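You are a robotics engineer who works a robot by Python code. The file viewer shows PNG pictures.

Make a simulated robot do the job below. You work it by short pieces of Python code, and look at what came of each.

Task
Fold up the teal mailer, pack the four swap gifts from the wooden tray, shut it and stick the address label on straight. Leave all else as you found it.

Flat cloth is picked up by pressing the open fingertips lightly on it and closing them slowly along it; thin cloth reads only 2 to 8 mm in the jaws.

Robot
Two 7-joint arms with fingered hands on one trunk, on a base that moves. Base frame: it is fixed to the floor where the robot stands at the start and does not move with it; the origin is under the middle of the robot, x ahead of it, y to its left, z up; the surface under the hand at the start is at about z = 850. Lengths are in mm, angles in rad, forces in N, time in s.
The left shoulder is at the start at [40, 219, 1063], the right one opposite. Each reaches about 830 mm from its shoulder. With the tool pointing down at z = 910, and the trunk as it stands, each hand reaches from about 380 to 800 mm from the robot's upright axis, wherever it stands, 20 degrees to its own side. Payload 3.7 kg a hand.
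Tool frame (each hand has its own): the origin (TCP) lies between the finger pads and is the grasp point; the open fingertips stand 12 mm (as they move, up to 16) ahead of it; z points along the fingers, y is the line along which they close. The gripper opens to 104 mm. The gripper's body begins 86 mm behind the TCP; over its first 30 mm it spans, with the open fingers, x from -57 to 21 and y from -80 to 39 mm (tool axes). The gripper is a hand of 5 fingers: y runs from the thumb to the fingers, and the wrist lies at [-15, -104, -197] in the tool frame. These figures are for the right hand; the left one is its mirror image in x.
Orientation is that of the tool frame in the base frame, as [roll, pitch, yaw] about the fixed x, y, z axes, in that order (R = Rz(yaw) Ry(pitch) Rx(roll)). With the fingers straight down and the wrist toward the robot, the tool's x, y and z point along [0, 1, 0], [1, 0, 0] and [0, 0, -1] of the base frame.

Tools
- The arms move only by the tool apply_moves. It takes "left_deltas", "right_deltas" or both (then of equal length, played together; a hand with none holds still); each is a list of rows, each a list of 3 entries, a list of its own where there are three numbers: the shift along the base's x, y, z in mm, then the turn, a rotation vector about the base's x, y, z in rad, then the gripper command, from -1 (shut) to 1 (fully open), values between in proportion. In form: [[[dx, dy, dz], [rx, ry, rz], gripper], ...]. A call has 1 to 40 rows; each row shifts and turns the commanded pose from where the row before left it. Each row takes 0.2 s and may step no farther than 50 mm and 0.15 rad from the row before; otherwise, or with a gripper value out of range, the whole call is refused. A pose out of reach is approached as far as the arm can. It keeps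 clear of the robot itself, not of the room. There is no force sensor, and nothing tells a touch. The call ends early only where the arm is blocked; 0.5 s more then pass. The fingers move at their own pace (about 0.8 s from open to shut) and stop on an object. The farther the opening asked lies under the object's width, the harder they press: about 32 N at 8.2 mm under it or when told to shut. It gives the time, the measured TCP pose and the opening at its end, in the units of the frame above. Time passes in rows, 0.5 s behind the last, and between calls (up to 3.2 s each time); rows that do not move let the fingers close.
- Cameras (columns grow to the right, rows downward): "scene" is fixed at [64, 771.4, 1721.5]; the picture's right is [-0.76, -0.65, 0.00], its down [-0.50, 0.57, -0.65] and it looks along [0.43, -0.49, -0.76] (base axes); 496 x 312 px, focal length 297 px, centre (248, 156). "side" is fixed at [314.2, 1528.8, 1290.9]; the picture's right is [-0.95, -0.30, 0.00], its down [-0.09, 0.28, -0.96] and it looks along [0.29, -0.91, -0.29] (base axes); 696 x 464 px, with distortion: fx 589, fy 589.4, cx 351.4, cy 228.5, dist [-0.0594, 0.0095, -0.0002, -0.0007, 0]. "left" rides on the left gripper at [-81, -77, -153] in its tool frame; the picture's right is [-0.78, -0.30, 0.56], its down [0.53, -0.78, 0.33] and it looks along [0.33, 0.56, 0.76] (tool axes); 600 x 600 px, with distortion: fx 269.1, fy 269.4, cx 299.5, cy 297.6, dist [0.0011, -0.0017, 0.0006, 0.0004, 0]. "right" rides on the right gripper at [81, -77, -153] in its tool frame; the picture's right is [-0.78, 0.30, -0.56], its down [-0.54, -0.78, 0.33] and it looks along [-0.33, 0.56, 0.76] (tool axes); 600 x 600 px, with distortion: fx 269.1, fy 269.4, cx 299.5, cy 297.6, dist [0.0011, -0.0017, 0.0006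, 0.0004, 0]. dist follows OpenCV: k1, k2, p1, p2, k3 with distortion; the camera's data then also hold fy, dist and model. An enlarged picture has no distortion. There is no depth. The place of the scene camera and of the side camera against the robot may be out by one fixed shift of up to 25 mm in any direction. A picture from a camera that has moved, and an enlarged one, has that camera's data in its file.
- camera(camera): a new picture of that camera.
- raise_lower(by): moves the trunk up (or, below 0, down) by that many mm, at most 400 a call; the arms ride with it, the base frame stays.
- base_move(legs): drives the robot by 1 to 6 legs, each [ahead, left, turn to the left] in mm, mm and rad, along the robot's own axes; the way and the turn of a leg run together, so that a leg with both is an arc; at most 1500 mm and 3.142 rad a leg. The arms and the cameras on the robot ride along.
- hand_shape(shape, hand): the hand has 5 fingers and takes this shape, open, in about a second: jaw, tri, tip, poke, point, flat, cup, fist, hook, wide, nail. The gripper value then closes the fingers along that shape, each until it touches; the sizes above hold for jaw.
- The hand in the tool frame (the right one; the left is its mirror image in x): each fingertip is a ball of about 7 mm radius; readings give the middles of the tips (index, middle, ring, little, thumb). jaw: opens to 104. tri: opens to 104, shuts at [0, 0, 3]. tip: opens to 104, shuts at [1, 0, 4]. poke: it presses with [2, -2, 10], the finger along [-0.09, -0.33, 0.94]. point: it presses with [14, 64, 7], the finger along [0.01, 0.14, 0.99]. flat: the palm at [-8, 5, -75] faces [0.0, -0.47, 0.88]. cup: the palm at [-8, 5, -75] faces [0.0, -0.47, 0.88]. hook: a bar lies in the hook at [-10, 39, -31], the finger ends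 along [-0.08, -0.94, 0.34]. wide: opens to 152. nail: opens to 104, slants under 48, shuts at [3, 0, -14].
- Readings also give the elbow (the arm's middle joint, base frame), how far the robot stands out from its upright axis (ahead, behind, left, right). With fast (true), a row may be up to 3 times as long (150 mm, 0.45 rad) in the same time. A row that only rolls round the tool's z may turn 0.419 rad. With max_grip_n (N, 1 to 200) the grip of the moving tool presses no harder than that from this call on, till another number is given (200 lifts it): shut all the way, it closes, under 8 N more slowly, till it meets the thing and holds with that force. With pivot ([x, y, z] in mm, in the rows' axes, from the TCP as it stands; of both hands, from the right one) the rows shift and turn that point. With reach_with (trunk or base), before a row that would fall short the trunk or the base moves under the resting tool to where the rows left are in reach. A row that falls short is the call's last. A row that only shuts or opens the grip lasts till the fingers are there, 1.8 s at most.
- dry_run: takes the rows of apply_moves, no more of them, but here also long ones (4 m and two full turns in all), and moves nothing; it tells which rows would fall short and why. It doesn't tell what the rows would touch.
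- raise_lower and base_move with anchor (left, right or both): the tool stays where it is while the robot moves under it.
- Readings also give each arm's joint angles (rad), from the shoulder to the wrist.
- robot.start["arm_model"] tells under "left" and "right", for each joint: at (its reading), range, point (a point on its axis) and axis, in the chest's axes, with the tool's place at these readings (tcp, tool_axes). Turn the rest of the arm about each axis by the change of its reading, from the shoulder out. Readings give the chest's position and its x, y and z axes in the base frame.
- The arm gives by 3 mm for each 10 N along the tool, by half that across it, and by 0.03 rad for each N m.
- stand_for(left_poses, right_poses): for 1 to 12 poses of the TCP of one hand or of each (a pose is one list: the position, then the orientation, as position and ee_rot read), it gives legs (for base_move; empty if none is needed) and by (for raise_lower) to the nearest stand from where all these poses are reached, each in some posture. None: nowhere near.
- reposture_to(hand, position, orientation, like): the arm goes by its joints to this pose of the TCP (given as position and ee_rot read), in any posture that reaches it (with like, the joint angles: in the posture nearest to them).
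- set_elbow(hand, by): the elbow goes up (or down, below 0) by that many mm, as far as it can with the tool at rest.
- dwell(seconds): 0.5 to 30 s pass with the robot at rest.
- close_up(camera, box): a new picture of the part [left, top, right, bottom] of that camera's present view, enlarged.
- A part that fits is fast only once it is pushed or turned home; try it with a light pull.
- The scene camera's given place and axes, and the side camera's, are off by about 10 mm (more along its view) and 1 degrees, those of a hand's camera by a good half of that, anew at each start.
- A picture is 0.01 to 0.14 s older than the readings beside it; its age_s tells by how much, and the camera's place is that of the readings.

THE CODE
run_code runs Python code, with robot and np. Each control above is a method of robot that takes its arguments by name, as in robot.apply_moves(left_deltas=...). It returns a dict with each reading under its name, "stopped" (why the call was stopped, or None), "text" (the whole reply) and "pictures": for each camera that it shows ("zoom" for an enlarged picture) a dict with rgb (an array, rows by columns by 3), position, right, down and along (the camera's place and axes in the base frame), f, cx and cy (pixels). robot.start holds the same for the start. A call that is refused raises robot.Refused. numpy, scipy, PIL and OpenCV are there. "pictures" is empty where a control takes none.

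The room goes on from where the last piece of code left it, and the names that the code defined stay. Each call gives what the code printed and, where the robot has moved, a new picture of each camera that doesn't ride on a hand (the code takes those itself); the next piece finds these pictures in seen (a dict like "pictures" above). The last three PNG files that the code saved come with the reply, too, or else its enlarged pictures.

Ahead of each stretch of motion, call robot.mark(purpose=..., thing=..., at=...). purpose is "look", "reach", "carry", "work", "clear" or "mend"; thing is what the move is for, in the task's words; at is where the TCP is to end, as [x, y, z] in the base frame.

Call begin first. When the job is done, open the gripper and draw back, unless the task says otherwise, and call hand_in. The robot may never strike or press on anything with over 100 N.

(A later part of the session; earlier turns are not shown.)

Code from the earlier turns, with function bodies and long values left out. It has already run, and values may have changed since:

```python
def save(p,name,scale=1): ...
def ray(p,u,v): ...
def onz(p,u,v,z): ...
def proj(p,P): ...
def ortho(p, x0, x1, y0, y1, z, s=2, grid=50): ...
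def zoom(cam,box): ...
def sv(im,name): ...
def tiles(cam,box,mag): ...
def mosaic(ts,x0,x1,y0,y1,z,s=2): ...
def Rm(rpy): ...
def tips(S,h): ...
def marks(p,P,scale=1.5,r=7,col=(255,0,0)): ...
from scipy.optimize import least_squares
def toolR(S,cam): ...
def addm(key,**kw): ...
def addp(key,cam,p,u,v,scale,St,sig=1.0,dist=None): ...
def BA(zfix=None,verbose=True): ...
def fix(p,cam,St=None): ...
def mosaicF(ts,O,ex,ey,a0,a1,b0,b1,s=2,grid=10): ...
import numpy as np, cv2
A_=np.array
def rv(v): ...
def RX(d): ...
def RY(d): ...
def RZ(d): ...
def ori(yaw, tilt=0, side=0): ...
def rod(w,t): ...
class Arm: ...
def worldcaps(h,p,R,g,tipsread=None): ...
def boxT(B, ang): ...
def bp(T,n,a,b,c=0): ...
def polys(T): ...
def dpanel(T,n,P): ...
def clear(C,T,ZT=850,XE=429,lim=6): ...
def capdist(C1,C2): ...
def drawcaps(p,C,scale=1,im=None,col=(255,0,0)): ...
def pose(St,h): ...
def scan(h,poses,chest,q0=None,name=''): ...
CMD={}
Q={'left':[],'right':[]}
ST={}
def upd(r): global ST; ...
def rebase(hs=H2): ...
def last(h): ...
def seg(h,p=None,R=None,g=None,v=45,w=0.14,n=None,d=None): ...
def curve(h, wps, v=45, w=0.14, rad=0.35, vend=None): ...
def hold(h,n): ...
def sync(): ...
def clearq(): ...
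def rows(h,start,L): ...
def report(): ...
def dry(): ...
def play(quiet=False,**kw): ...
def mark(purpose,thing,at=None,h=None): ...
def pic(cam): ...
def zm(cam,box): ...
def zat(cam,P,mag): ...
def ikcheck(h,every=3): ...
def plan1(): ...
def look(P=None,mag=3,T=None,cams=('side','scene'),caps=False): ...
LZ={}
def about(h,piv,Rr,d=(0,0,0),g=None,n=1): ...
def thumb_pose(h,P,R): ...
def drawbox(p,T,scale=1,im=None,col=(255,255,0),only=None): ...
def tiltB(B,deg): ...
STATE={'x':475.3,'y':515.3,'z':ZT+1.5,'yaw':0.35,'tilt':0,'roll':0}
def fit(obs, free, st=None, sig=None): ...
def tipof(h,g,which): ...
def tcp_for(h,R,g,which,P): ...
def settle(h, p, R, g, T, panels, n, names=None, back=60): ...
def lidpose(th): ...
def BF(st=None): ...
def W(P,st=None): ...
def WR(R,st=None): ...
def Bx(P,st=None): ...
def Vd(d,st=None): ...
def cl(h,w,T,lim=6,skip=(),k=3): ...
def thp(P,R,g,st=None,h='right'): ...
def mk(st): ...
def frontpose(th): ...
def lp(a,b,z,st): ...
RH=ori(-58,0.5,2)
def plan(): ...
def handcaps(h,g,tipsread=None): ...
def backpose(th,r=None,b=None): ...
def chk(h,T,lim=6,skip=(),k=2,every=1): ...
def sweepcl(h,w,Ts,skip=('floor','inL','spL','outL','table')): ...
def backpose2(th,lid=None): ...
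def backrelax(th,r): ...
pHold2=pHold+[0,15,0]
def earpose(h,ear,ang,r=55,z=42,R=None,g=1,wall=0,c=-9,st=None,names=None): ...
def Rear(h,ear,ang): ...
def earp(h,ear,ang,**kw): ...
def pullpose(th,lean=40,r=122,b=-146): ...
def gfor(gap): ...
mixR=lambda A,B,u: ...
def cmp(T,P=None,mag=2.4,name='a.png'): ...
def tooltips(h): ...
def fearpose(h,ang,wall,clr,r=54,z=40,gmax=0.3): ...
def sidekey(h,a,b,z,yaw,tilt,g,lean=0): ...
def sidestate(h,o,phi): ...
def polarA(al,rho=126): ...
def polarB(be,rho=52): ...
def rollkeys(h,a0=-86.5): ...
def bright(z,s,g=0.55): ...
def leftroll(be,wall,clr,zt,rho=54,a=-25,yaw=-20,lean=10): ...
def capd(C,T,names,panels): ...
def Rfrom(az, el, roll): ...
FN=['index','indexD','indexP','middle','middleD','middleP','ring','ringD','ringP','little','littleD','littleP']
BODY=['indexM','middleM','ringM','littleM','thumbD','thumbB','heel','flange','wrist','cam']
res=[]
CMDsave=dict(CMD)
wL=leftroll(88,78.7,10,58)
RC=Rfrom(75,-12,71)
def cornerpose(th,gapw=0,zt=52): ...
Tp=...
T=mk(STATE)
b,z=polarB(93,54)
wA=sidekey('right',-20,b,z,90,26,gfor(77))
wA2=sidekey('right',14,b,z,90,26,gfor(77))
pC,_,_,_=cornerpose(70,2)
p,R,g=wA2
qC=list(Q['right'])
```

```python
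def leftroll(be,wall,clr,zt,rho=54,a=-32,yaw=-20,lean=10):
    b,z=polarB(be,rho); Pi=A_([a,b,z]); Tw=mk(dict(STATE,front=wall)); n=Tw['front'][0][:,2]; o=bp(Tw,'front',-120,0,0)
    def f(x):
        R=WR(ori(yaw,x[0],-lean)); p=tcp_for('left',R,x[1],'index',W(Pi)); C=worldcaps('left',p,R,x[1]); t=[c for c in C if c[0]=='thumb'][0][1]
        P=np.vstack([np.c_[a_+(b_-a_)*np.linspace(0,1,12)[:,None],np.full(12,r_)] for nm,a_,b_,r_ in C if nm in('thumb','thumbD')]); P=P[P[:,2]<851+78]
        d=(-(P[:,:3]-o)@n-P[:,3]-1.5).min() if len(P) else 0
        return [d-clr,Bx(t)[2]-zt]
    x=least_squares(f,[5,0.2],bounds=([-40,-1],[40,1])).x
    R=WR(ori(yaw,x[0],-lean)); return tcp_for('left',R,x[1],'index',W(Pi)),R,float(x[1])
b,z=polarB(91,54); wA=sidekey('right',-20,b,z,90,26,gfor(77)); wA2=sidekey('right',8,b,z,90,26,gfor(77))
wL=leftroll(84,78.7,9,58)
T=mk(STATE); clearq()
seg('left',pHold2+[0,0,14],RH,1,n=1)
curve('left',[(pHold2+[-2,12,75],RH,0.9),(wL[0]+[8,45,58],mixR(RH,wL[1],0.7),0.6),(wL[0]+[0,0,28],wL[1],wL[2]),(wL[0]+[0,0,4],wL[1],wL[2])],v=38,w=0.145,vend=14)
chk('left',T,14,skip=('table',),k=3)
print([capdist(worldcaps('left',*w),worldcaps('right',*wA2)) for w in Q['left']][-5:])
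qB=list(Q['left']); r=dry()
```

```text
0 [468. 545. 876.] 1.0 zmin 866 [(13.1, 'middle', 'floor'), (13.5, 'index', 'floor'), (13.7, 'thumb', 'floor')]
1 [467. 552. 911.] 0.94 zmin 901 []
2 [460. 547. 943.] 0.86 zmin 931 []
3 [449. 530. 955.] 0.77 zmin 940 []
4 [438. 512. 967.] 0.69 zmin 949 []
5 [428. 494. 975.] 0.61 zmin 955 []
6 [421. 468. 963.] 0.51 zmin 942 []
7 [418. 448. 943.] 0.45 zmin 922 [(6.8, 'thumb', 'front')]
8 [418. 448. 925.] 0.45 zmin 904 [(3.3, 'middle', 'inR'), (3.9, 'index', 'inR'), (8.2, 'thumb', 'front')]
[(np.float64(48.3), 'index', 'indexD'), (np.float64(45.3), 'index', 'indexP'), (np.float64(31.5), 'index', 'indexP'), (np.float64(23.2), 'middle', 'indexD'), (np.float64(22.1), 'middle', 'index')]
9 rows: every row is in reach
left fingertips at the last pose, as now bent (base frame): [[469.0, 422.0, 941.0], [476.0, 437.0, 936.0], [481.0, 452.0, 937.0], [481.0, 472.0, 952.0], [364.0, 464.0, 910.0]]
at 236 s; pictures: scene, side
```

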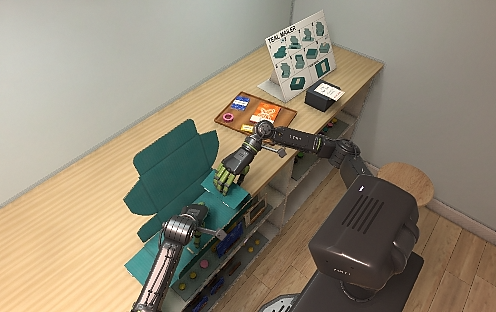

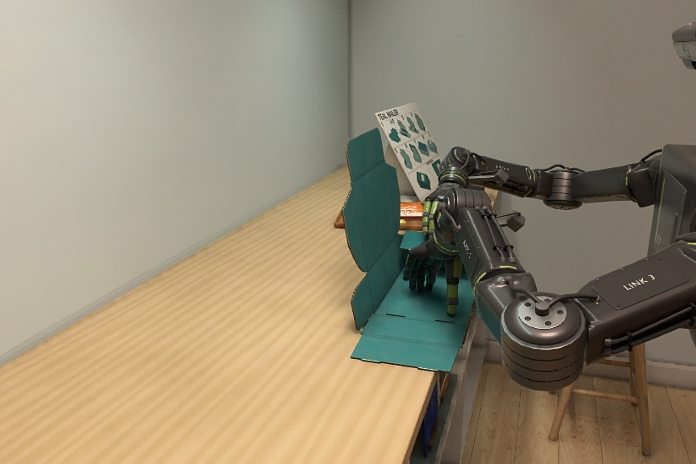

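```python
clearq(); seg('right',wA[0]+[0,1.5,0],wA[1],wA[2],n=2); seg('right',wA2[0]+[0,1.5,0],wA2[1],wA2[2],n=2)
mark('mend','mailer, right side wall (inner wall caught on the ears)',h='right')
play()
clearq(); Q['left'][:]=[(p+[0,1.5,0],R,g) for p,R,g in qB]; seg('left',wL[0]+[0,1.5,-5],wL[1],wL[2],n=2)
mark('mend','mailer, right inner wall and front wall',h='left')
play(max_grip_n=20)
T=mk(STATE)
print([Bx(t).round(0) for t in tips(ST,'left')],tooltips('left'))
print([Bx(t).round(0) for t in tips(ST,'right')],tooltips('right'))
sv(look(None,1,T,('left','right')),'a.png')
cmp(T,W([0,-60,60]),3,'b.png')
```

```text
l at [469.8 542.  863.8] off [ 1.8 -2.9 13.6] [-0.5 -1.1  0.1] w 91.6 q [ 1.23  0.61 -1.15  1.9   1.21 -1.2   0.17] elb [294.2, 894.6, 977.4]
r at [501.3 394.6 917. ] off [-1.7  0.9  6.2] [ 1.  -0.2  0.6] w 62.1 q [ 1.14  0.76 -0.94  1.45 -0.97  1.25  2.07] elb [266.6, 81.3, 972.9]
t 236.8 stopped None chest [1.4, 504.1, 1061.5]
l at [417.5 449.3 918.9] off [-0.   0.1  2.4] [ 0.1 -0.4 -0. ] w 76.4 q [ 1.29  0.36 -1.25  2.22  0.61 -1.55  1.35] elb [329.5, 822.0, 983.7]
r at [505.  393.9 912.8] off [2.  0.2 2. ] [ 0.6 -0.1  0.2] w 63.4 q [ 1.14  0.77 -0.94  1.46 -0.98  1.24  2.08] elb [270.5, 80.9, 968.8]
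t 239.4 stopped None chest [3.8, 503.3, 1059.8]
[array([-32., -68.,  79.]), array([-26., -52.,  76.]), array([-20., -37.,  77.]), array([-14., -19.,  89.]), array([-111.,  -31.,   55.])] [[-7.0, 45.0, 4.0], [11.0, 45.0, 4.0], [27.0, 45.0, -0.0], [43.0, 47.0, -14.0], [0.0, -45.0, 3.0]]
[array([ 10., -66.,  77.]), array([ 27., -66.,  77.]), array([ 43., -68.,  81.]), array([ 59., -71.,  94.]), array([  16., -136.,   43.])] [[6.0, 39.0, 4.0], [-11.0, 39.0, 4.0], [-27.0, 39.0, 0.0], [-43.0, 42.0, -13.0], [0.0, -39.0, 3.0]]
at 239 s; pictures: scene, side, a.png, b.png
```

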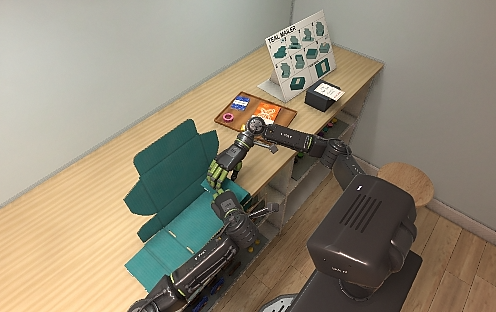

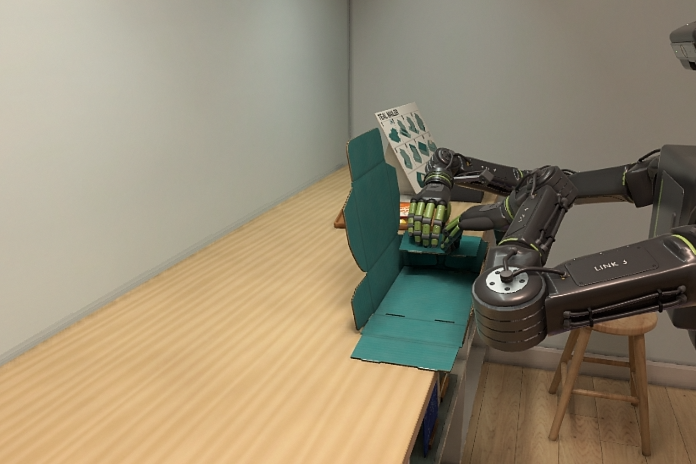

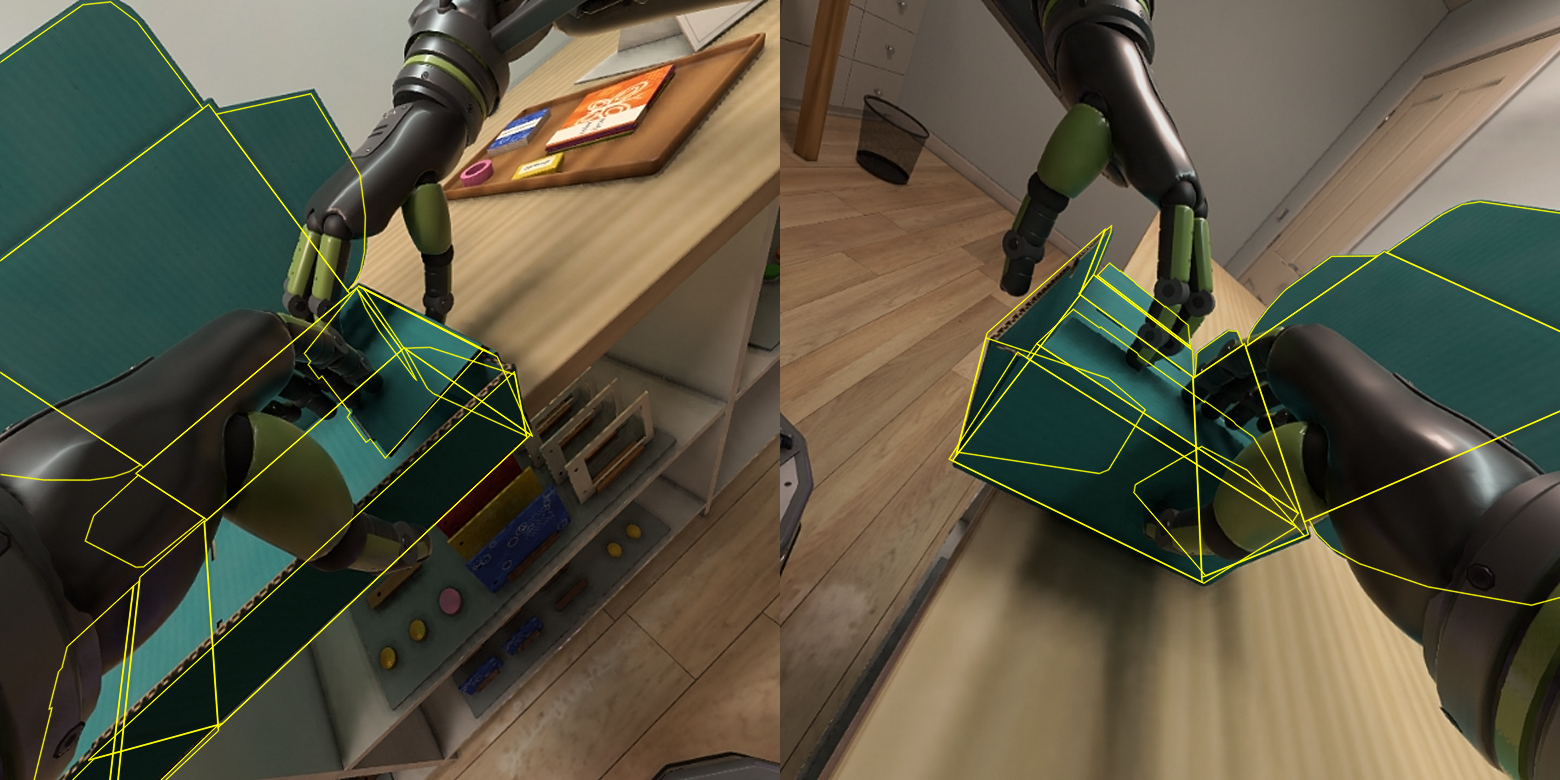

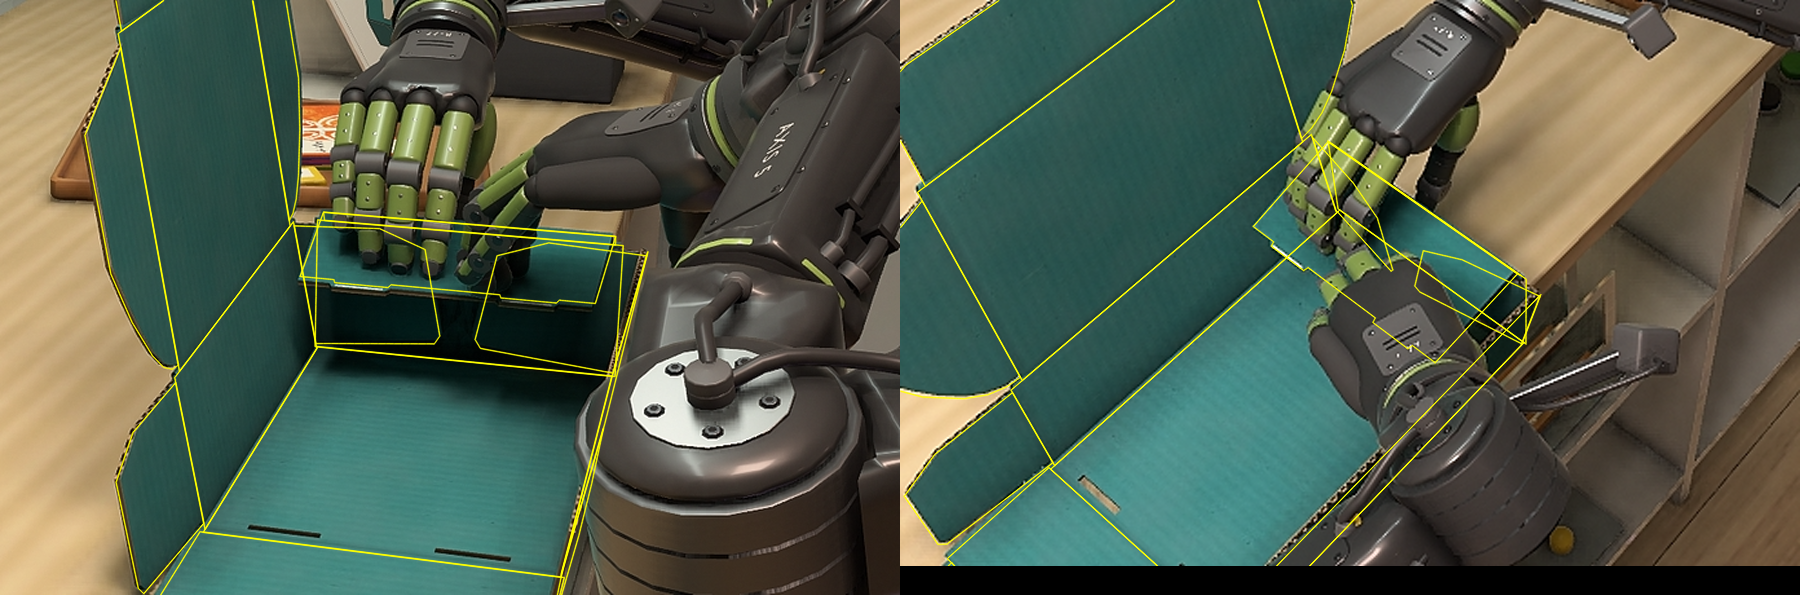

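```python
z1=zat('side',W([0,-100,50]),6); z2=zm('left',[260,200,440,380]); z3=zm('right',[110,170,310,370])
s1=900/z1['rgb'].shape[1]; LZ['z1']=(z1,s1); LZ['z2']=(z2,1.3); LZ['z3']=(z3,1.3)
sv(bright(z1,s1,0.6),'a.png'); sv(np.hstack([bright(z2,1.3),bright(z3,1.3)]),'b.png')
```

```text
at 239 s; pictures: a.png, b.png
```

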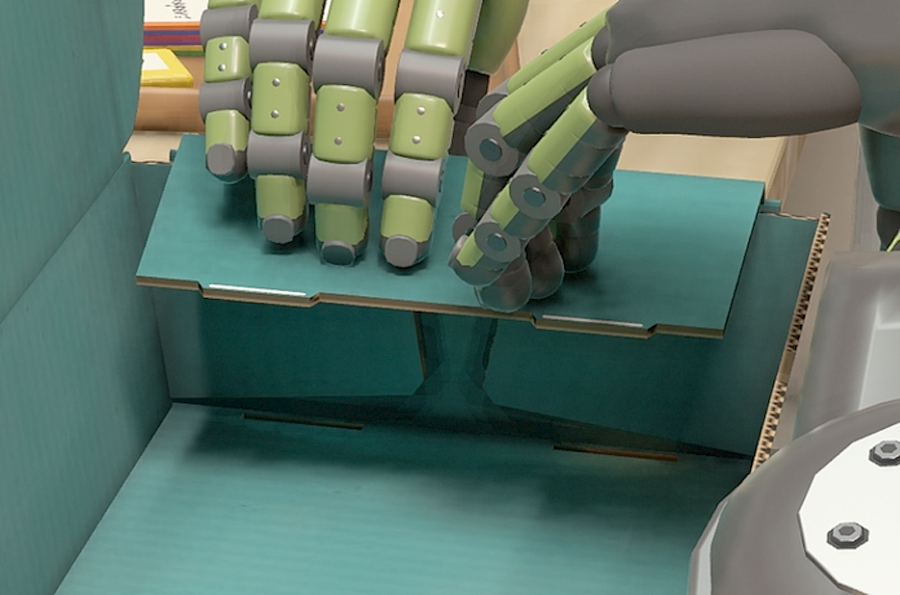

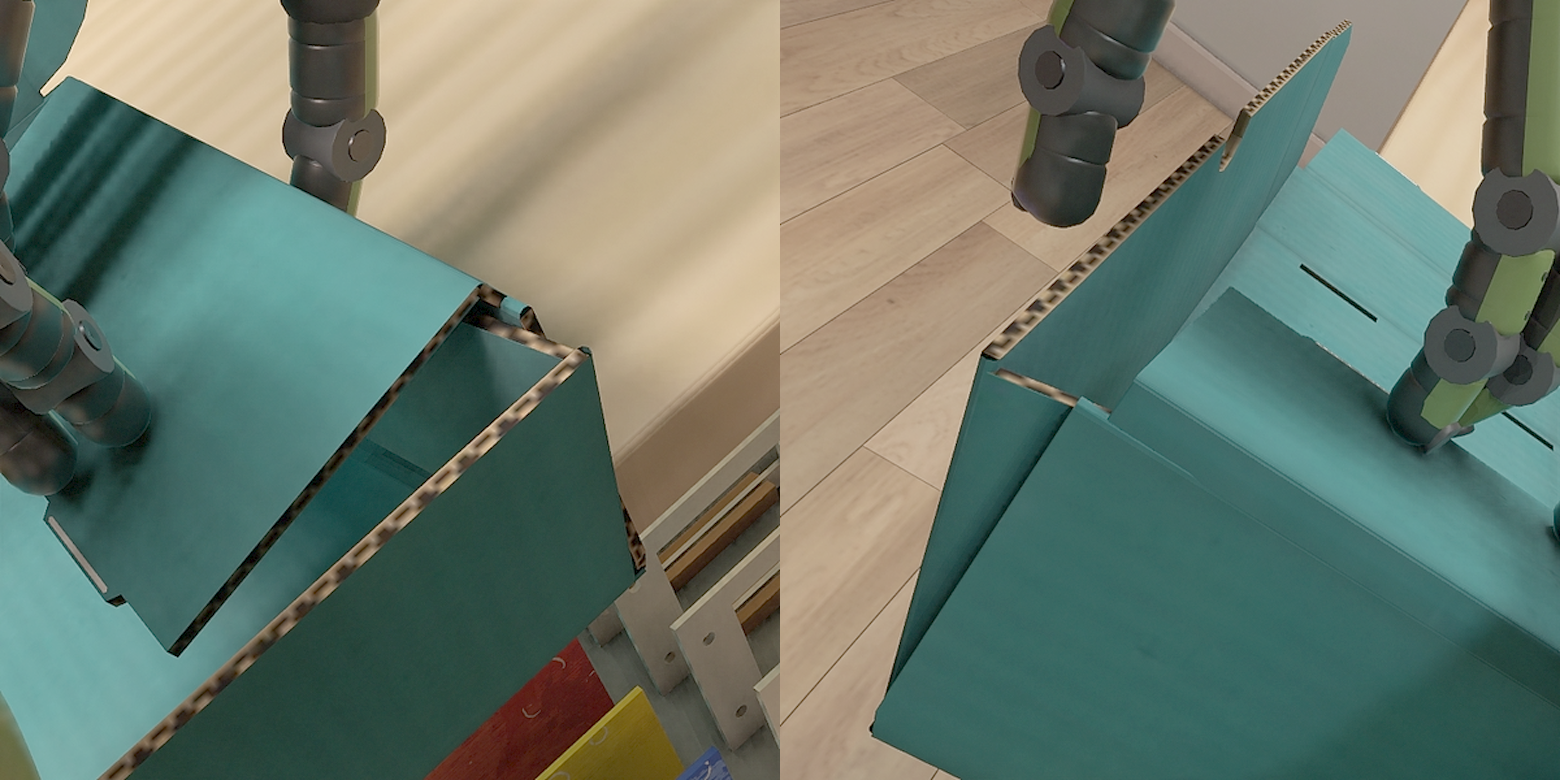

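```python
obs=[('z1',137,278,'inR',76,-280.6,-1.5),('z1',724,330,'inR',-76,-280.6,-1.5),('z1',183,134,'inR',79,-207.6,-1.5),('z1',764,181,'inR',-79,-207.6,-1.5),('z1',826,214,'front',-156.4,-122.6,0),('z1',127,152,'back',156.4,-122.6,0),
('z1',416,385,'beR',87,-199,0) ,('z1',490,392,'feR',-87,-199,0),
('z2',171,650,'inR',-76,-280.6,-1.5),('z2',482,286,'inR',-79,-207.6,-1.5),('z2',72,77,'inR',79,-207.6,-1.5),('z2',583,350,'front',-156.4,-122.6,0),('z2',645,566,'outR',-83,-125.7,-1.5),
('z3',1226-780,287,'inR',-76,-280.6,-1.5),('z3',1135-780,379,'inR',-79,-207.6,-1.5),('z3',1080-780,400,'outR',-83,-200.8,-1.5),('z3',872-780,734,'outR',-83,-125.7,-1.5),('z3',987-780,355,'front',-156.4,-122.6,0),('z3',1340-780,129,'inL',-76,280.6)]
st=fit(obs,['x','y','yaw','front','back','outR','spR','inR','feR','beR'],STATE,sig=dict(x=3,y=3,yaw=1))
STATE.update(st)
T=mk(STATE)
pC,_,_,_=cornerpose(70,2)
clearq(); p,R,g=last('right')
seg('left',last('left')[0]-[0,0,5],n=2)
curve('right',[(p+[0,-6,24],R,0.6),(p+[2,-66,24],mixR(R,RC,0.12),1),(p+[16,-112,2],mixR(R,RC,0.45),1),(pC+[-6,-105,2],mixR(R,RC,0.95),1),(pC+[0,-60,0],RC,1),(pC+[0,1.5,0],RC,1)],v=42,w=0.145,vend=20)
chk('right',T,14,k=3)
print([round(capdist(worldcaps('right',*w),worldcaps('left',*last('left')))[0]) for w in Q['right']])
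r=dry()
```

```text
{'x': 489.6, 'y': 494.1, 'yaw': 0.7, 'front': 79.3, 'back': 79.4, 'outR': 90.1, 'spR': 38.7, 'inR': 65.5, 'feR': 101.2, 'beR': 101.4} res [0.9 0.7 0.6 0.3 0.5 1.  0.8 2.  0.4 0.4 1.3 0.6 1.2 0.2 0.7 3.  2.2 0.7 1.5]
0 [504. 370. 935.] 0.72 zmin 902 []
1 [505. 332. 934.] 0.95 zmin 897 []
2 [509. 313. 928.] 1.0 zmin 890 [(12.2, 'middle', 'spR'), (12.4, 'middle', 'inR'), (13.4, 'ring', 'spR')]
3 [514. 299. 921.] 1.0 zmin 884 [(12.0, 'little', 'flR')]
4 [519. 287. 916.] 1.0 zmin 879 []
5 [526. 282. 913.] 1.0 zmin 879 []
6 [535. 280. 912.] 1.0 zmin 881 []
7 [544. 279. 912.] 1.0 zmin 884 []
8 [553. 278. 912.] 1.0 zmin 888 []
9 [562. 283. 912.] 1.0 zmin 884 []
10 [568. 319. 910.] 1.0 zmin 878 []
11 [569. 358. 910.] 1.0 zmin 877 []
12 [569. 383. 910.] 1.0 zmin 877 [(0.9, 'thumb', 'outR'), (13.7, 'indexM', 'flR')]
[34, 58, 78, 96, 112, 127, 140, 153, 166, 166, 132, 98, 78]
13 rows: every row is in reach
left fingertips at the last pose, as now bent (base frame): [[457.0, 427.0, 921.0], [463.0, 443.0, 918.0], [468.0, 458.0, 919.0], [473.0, 476.0, 931.0], [377.0, 462.0, 897.0]]
right fingertips at the last pose, as now bent (base frame): [[600.0, 403.0, 919.0], [604.0, 398.0, 903.0], [610.0, 391.0, 890.0], [621.0, 376.0, 880.0], [533.0, 367.0, 904.0]]
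at 239 s; pictures: scene, side
```

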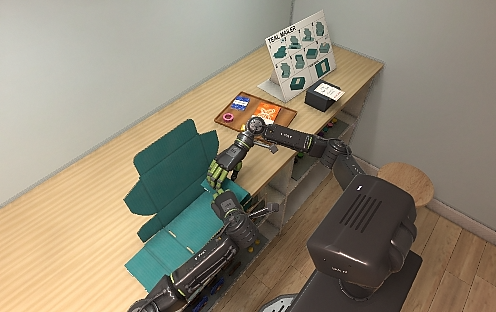

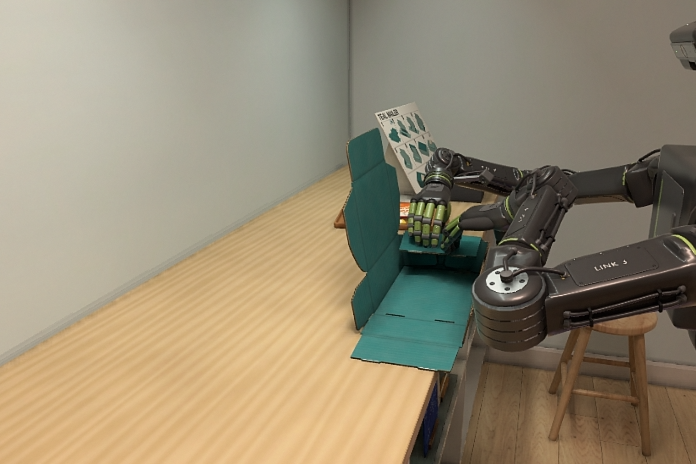

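```python
qC=list(Q['right']); clearq()
seg('left',last('left')[0]-[0,0,7],n=2); hold('right',1); Q['right']+=qC
mark('mend','mailer back wall and right outer wall',h='right')
play()
T=mk(STATE)
print([Bx(t).round(0) for t in tips(ST,'left')],tooltips('left'))
print([Bx(t).round(0) for t in tips(ST,'right')],tooltips('right'))
sv(look(None,1,T,('left','right')),'a.png')
cmp(T,W([20,-80,60]),3.5,'b.png')
```

```text
l at [417.6 447.1 916.7] off [ 0.1 -2.1  7.2] [-0.4 -1.4 -0.2] w 75.6 q [ 1.28  0.36 -1.26  2.23  0.57 -1.54  1.35] elb [330.5, 818.7, 978.6]
r at [568.3 381.  910.6] off [-0.4 -1.9  0.7] [ 0.4 -0.2 -0.1] w 97.3 q [ 1.06  0.74 -1.    1.16 -0.68  1.02  2.98] elb [269.0, 86.7, 952.8]
t 243.3 stopped None chest [3.3, 502.9, 1060.3]
[array([-34., -68.,  78.]), array([-27., -52.,  75.]), array([-22., -37.,  76.]), array([-16., -20.,  87.]), array([-112.,  -32.,   52.])] [[-7.0, 45.0, 4.0], [11.0, 45.0, 3.0], [27.0, 45.0, -0.0], [43.0, 47.0, -14.0], [0.0, -45.0, 3.0]]
[array([123., -86.,  73.]), array([131., -89.,  57.]), array([138., -96.,  44.]), array([ 147., -118.,   36.]), array([  24., -138.,   52.])] [[7.0, 55.0, 3.0], [-11.0, 58.0, 4.0], [-27.0, 60.0, 0.0], [-42.0, 57.0, -19.0], [-0.0, -59.0, 2.0]]
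at 244 s; pictures: scene, side, a.png, b.png
```

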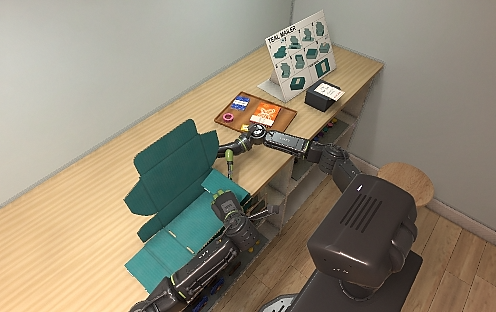

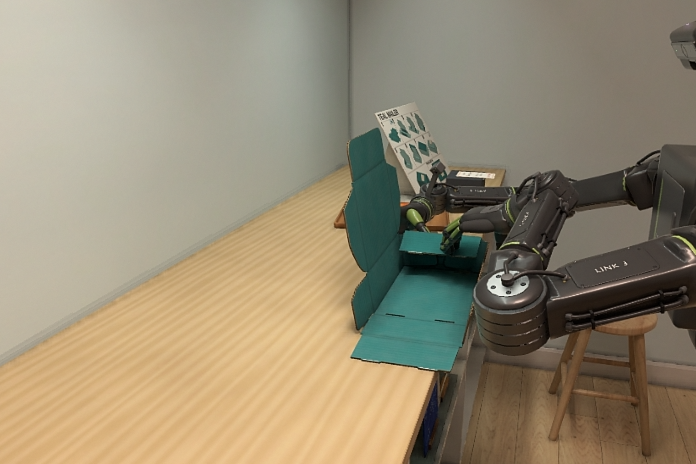

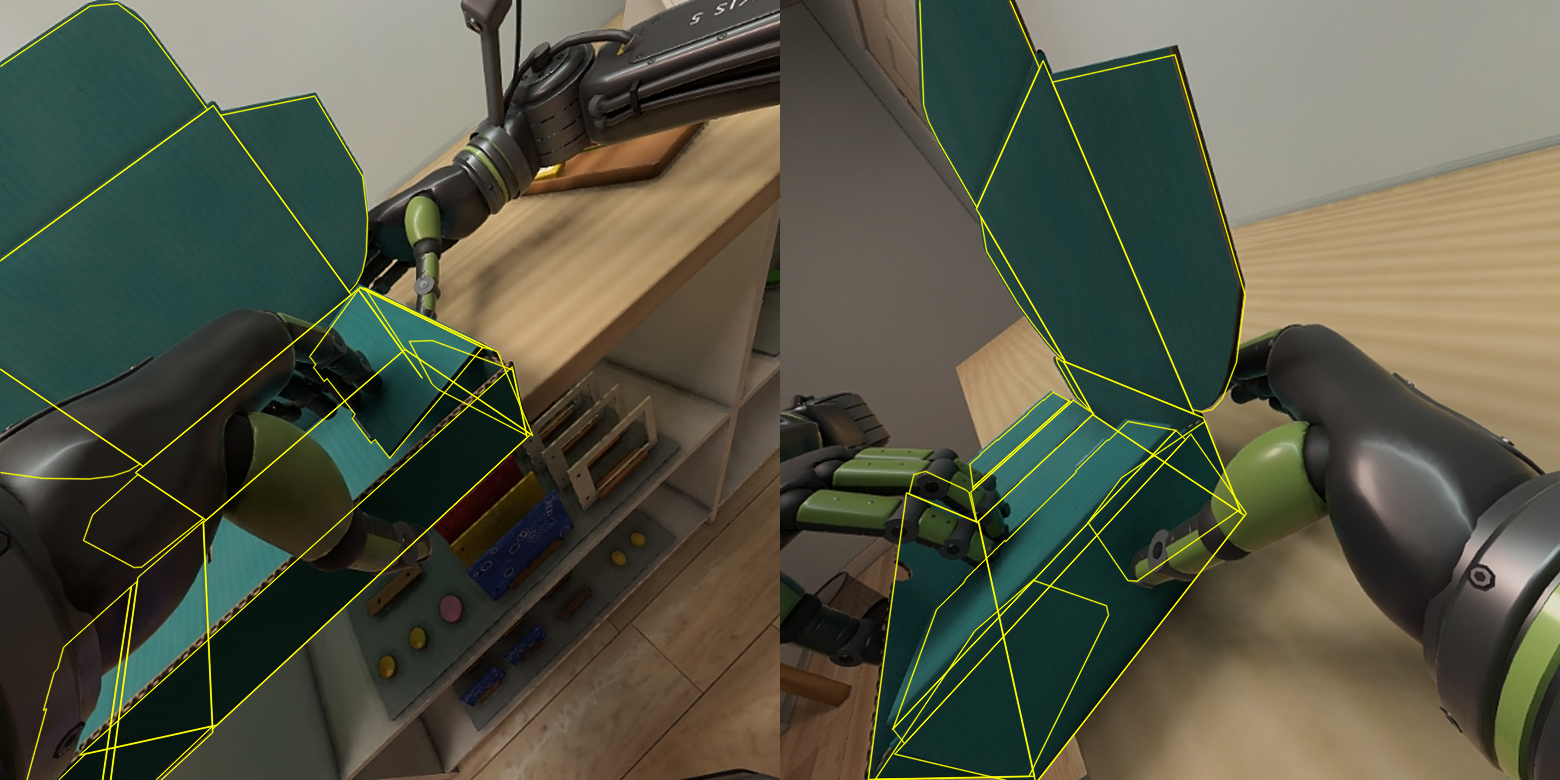

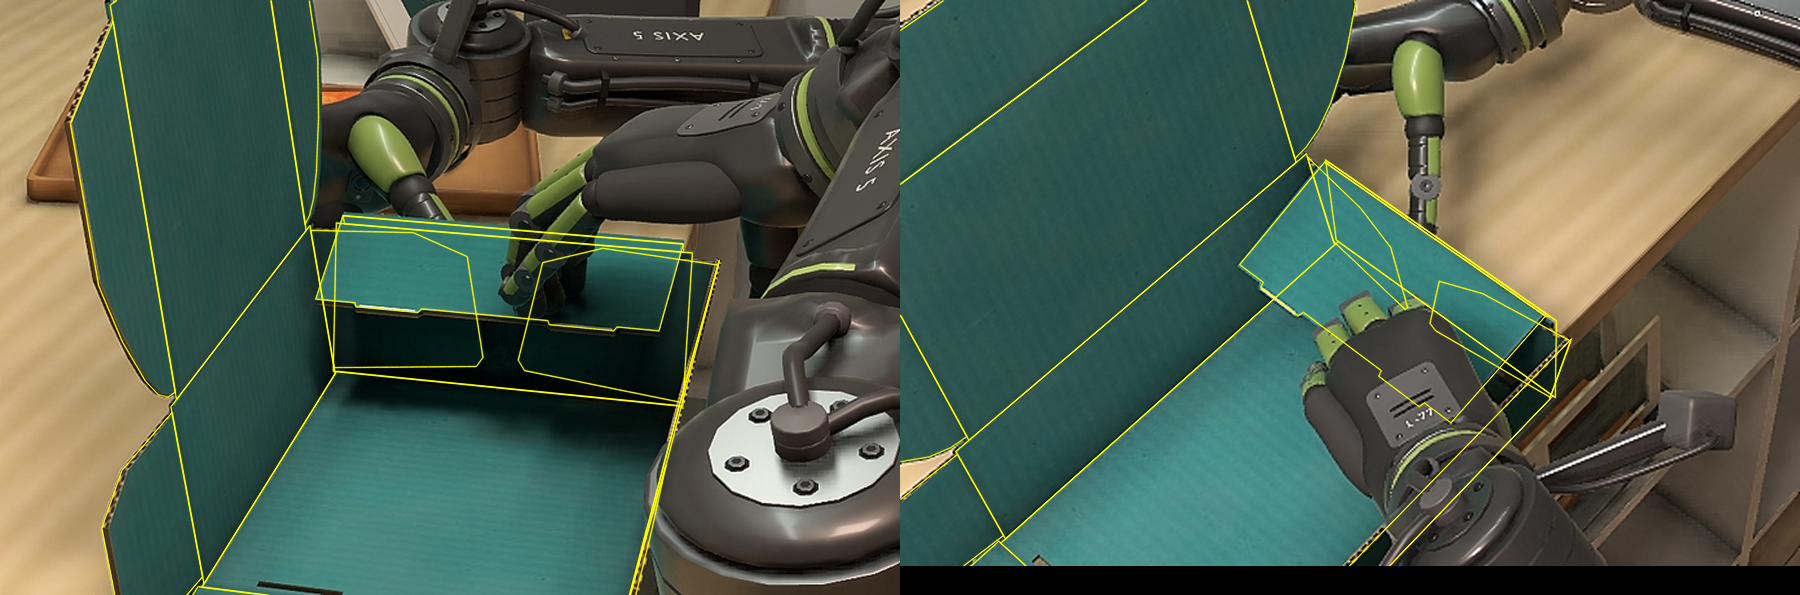

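```python
clearq()
for th in [79,83,86.5,89]:
    p,R,g,_=cornerpose(th,0); Q['right'].append((p+[0,1.5,0],R,g))
pl=last('left'); w=leftroll(94.5,79.3,3.5,52,yaw=-3)
print(Bx(pl[0]+pl[1]@tipof('left',pl[2],'index')),Bx(w[0]+w[1]@tipof('left',w[2],'index')),w[2])
seg('left',w[0]+[0,1.5,0],w[1],w[2],n=4)
r=dry()
if 'every row' in r['text']:
    mark('work','mailer back wall',h='right')
    play()
T=mk(dict(STATE,back=88))
print([Bx(t).round(0) for t in tips(ST,'left')],tooltips('left'))
print([Bx(t).round(0) for t in tips(ST,'right')],tooltips('right'))
sv(look(None,1,T,('left','right')),'a.png')
cmp(T,W([20,-80,60]),3.5,'b.png')
```

```text
[-33.79 -65.05  69.64] [-32.   -68.47  71.76] 0.16001224630205005
4 rows: every row is in reach
left fingertips at the last pose, as now bent (base frame): [[466.0, 425.0, 924.0], [467.0, 442.0, 921.0], [468.0, 458.0, 922.0], [467.0, 477.0, 933.0], [379.0, 435.0, 900.0]]
right fingertips at the last pose, as now bent (base frame): [[580.0, 412.0, 921.0], [588.0, 409.0, 906.0], [595.0, 402.0, 893.0], [603.0, 380.0, 884.0], [481.0, 359.0, 902.0]]
l at [422.8 433.7 916. ] off [ 0.6 -1.1  2.3] [0.1 0.1 0.1] w 62.7 q [ 1.36  0.17 -1.35  2.14  0.53 -1.84  1.65] elb [350.9, 764.0, 1000.1]
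r at [534.9 382.  912.3] off [ 0.6 -2.9  2.4] [ 0.4 -0.1  0. ] w 97.1 q [ 1.    0.84 -1.    1.37 -0.67  0.92  3.02] elb [238.8, 61.9, 947.2]
t 247.8 stopped None chest [4.2, 503.0, 1059.4]
[array([-29., -68.,  74.]), array([-30., -51.,  70.]), array([-29., -35.,  72.]), array([-28., -17.,  81.]), array([-105.,  -59.,   53.])] [[-6.0, 39.0, 4.0], [11.0, 36.0, 5.0], [27.0, 37.0, 0.0], [43.0, 40.0, -12.0], [-0.0, -39.0, 3.0]]
[array([ 90., -84.,  74.]), array([ 98., -87.,  59.]), array([105., -94.,  46.]), array([ 113., -116.,   38.]), array([  -9., -138.,   53.])] [[6.0, 55.0, 4.0], [-11.0, 58.0, 4.0], [-27.0, 60.0, 0.0], [-42.0, 57.0, -19.0], [-1.0, -60.0, 1.0]]
at 249 s; pictures: scene, side, a.png, b.png
```

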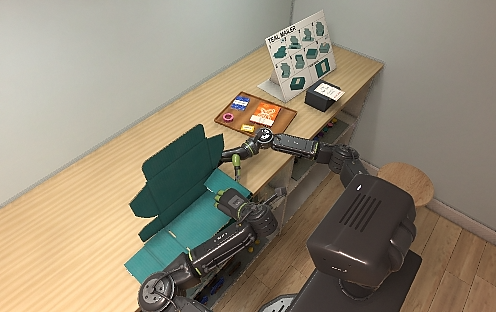

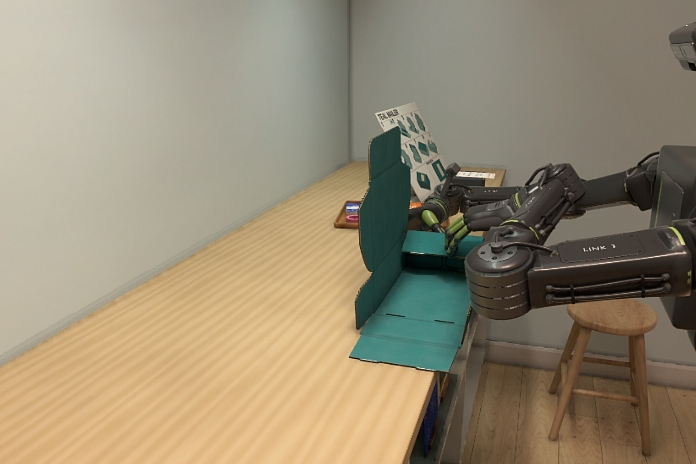

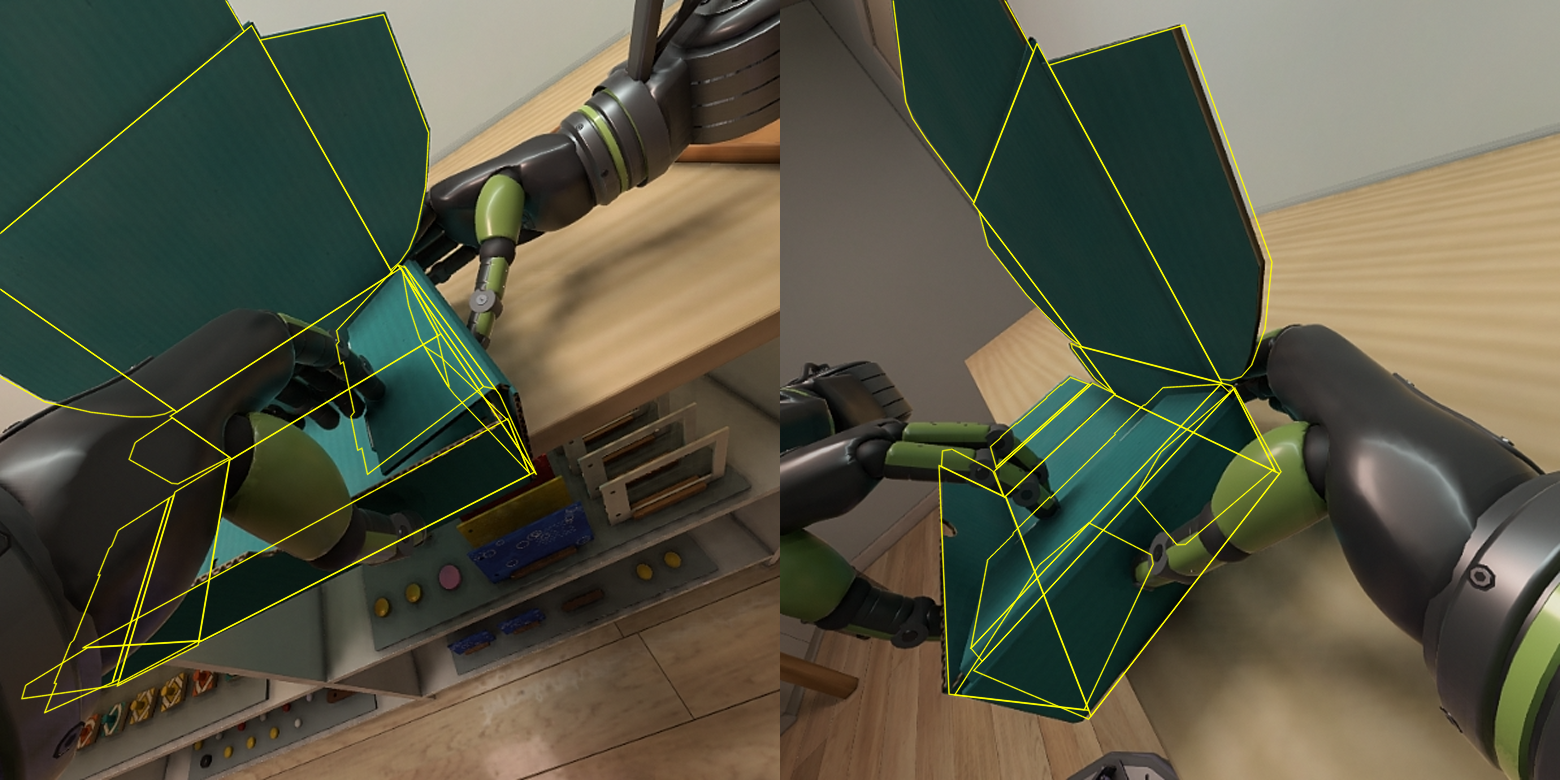

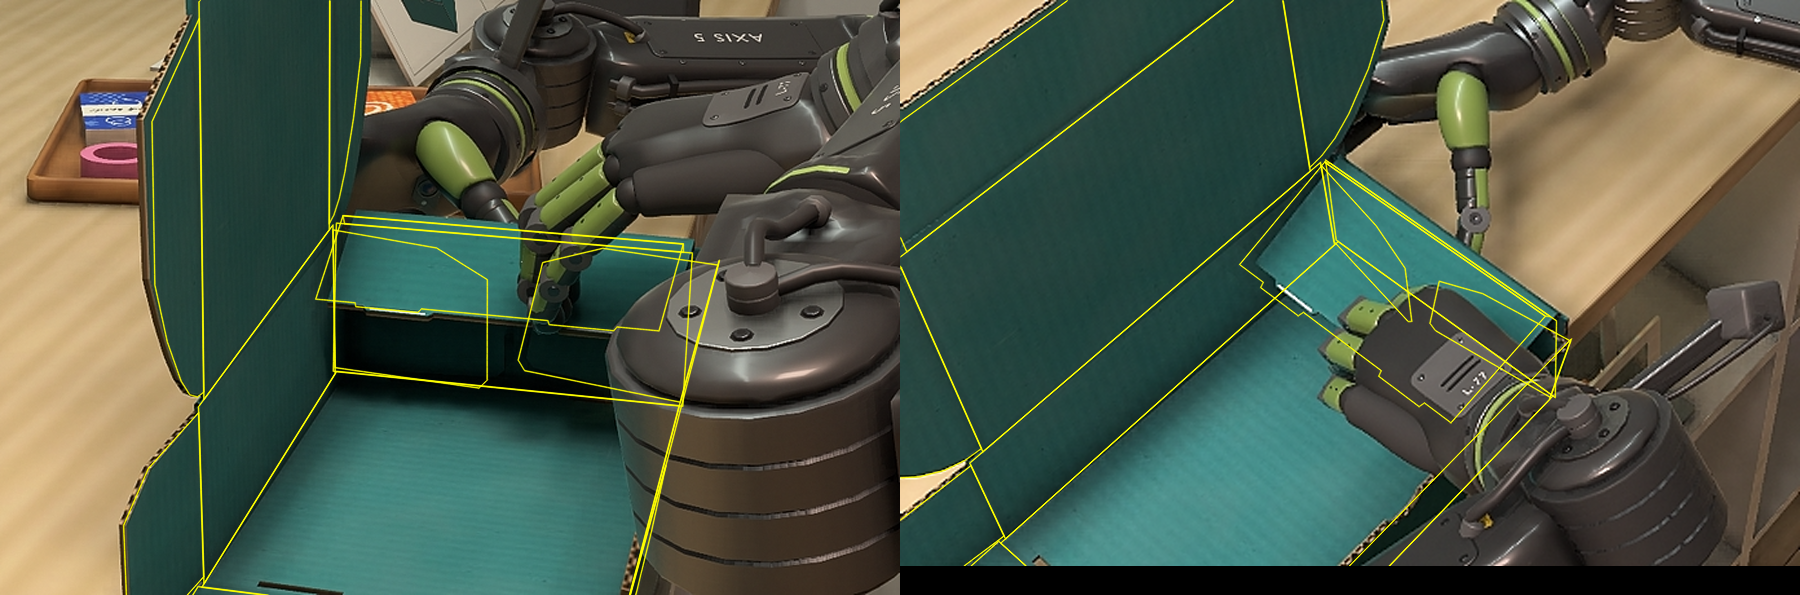

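```python
z1=zat('side',W([0,-100,50]),6); z2=zm('left',[240,190,440,390]); z3=zm('right',[100,270,400,570])
s1=900/z1['rgb'].shape[1]; LZ['z1']=(z1,s1); LZ['z2']=(z2,1.3); LZ['z3']=(z3,1.3)
sv(bright(z1,s1,0.6),'a.png'); sv(np.hstack([bright(z2,1.3),bright(z3,1.3)]),'b.png')
```

```text
at 251 s; pictures: a.png, b.png
```

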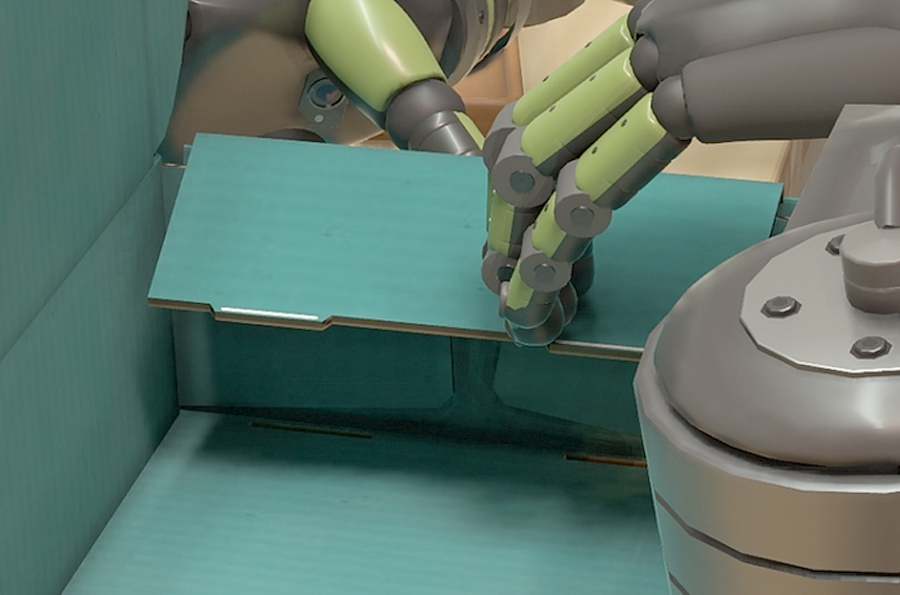

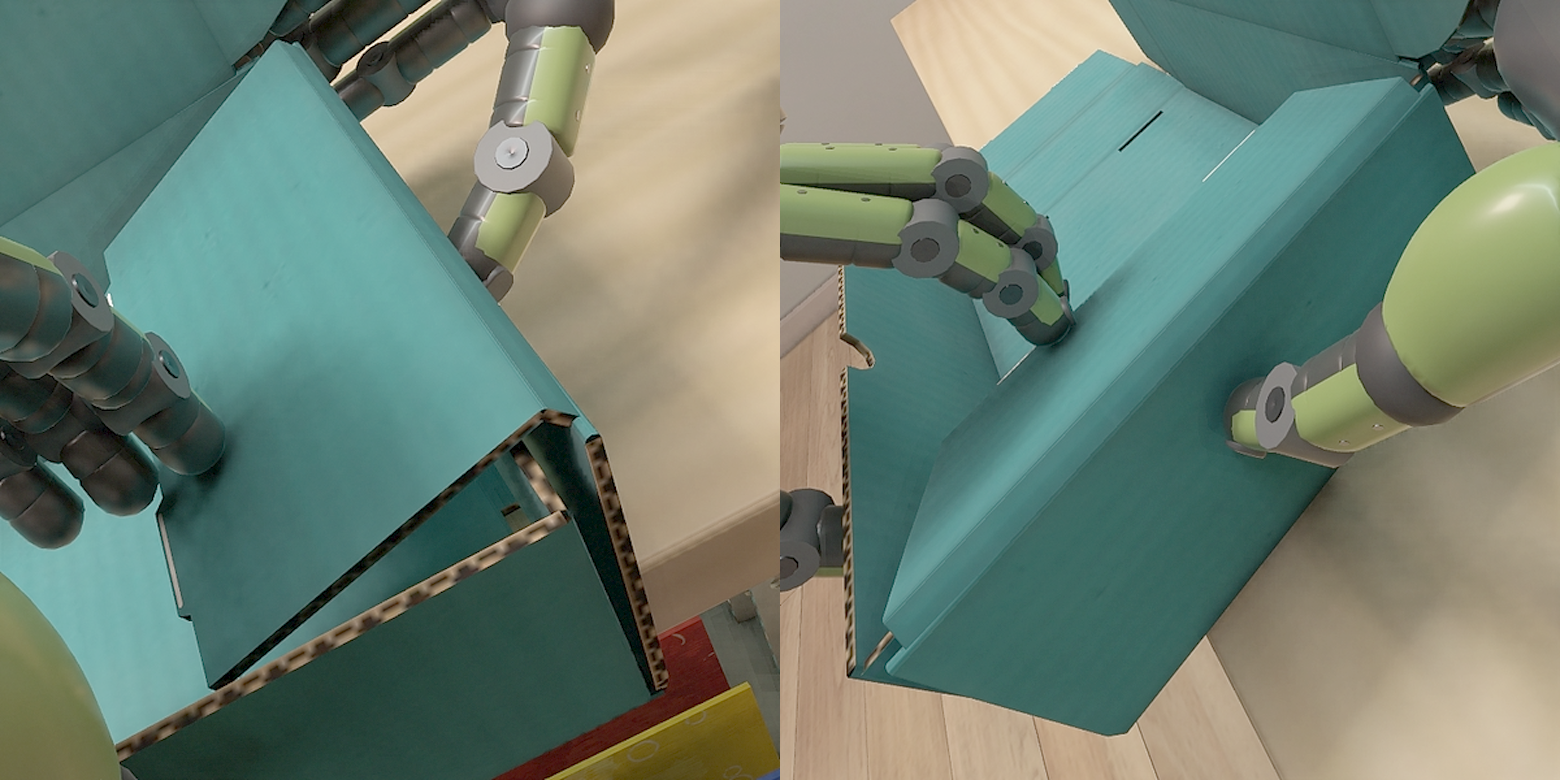

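```python
obs=[('z1',149,299,'inR',76,-280.6,-1.5),('z1',196,133,'inR',79,-207.6,-1.5),('z1',783,184,'inR',-79,-207.6,-1.5),('z1',160,154,'back',156.4,-122.6,0),('z1',179,409,'floor',80,-121,1.5),
('z1',451,402,'beR',87,-199,0) ,('z1',497,398,'feR',-87,-199,0),
('z2',211,688,'inR',-76,-280.6,-1.5),('z2',105,254,'inR',76,-280.6,-1.5),('z2',545,411,'inR',-79,-207.6,-1.5),('z2',276,40,'inR',79,-207.6,-1.5),('z2',567,517,'front',-156.4,-122.6,0),('z2',664,688,'outR',-83,-125.7,-1.5),('z2',596,440,'outR',-83,-200.8,0),
('z3',1297-780,92,'inR',76,-280.6,-1.5),('z3',884-780,617,'inR',-79,-207.6,-1.5),('z3',890-780,672,'outR',-83,-200.8,-1.5),('z3',851-780,676,'front',-156.4,-122.6,0),('z3',1100-780,50,'inL',76,280.6)]
st=fit(obs,['x','y','yaw','front','back','outR','spR','inR','feR','beR'],dict(STATE,back=88,outR=86),sig=dict(x=3,y=3,yaw=1))
STATE.update(st); T=mk(STATE)
print('c3',Bx(bp(T,'inR',0,-207.6)),'end',Bx(bp(T,'inR',0,-280.6)),'ear',Bx(bp(T,'feR',-151,-175)))
print([Bx(t).round(0) for t in tips(ST,'left')],[Bx(t).round(0) for t in tips(ST,'right')])
```

```text
{'x': 487.2, 'y': 496.4, 'yaw': -0.0, 'front': 81.6, 'back': 85.3, 'outR': 85.2, 'spR': 43.6, 'inR': 71.0, 'feR': 92.9, 'beR': 88.5} res [0.6 0.3 0.3 1.1 1.4 0.2 1.  1.  0.3 0.2 0.7 0.8 2.8 0.6 0.2 0.3 1.  0.9 0.6]
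c3 [   0.   -127.71   81.64] end [  0.   -59.03  56.88] ear [ -39.76 -119.91   77.97]
[array([-26., -71.,  74.]), array([-27., -54.,  70.]), array([-26., -38.,  72.]), array([-25., -20.,  81.]), array([-102.,  -62.,   53.])] [array([ 94., -85.,  74.]), array([101., -88.,  59.]), array([108., -95.,  46.]), array([ 117., -117.,   38.]), array([  -5., -140.,   53.])]
at 251 s; pictures: none, as the robot has not moved
```

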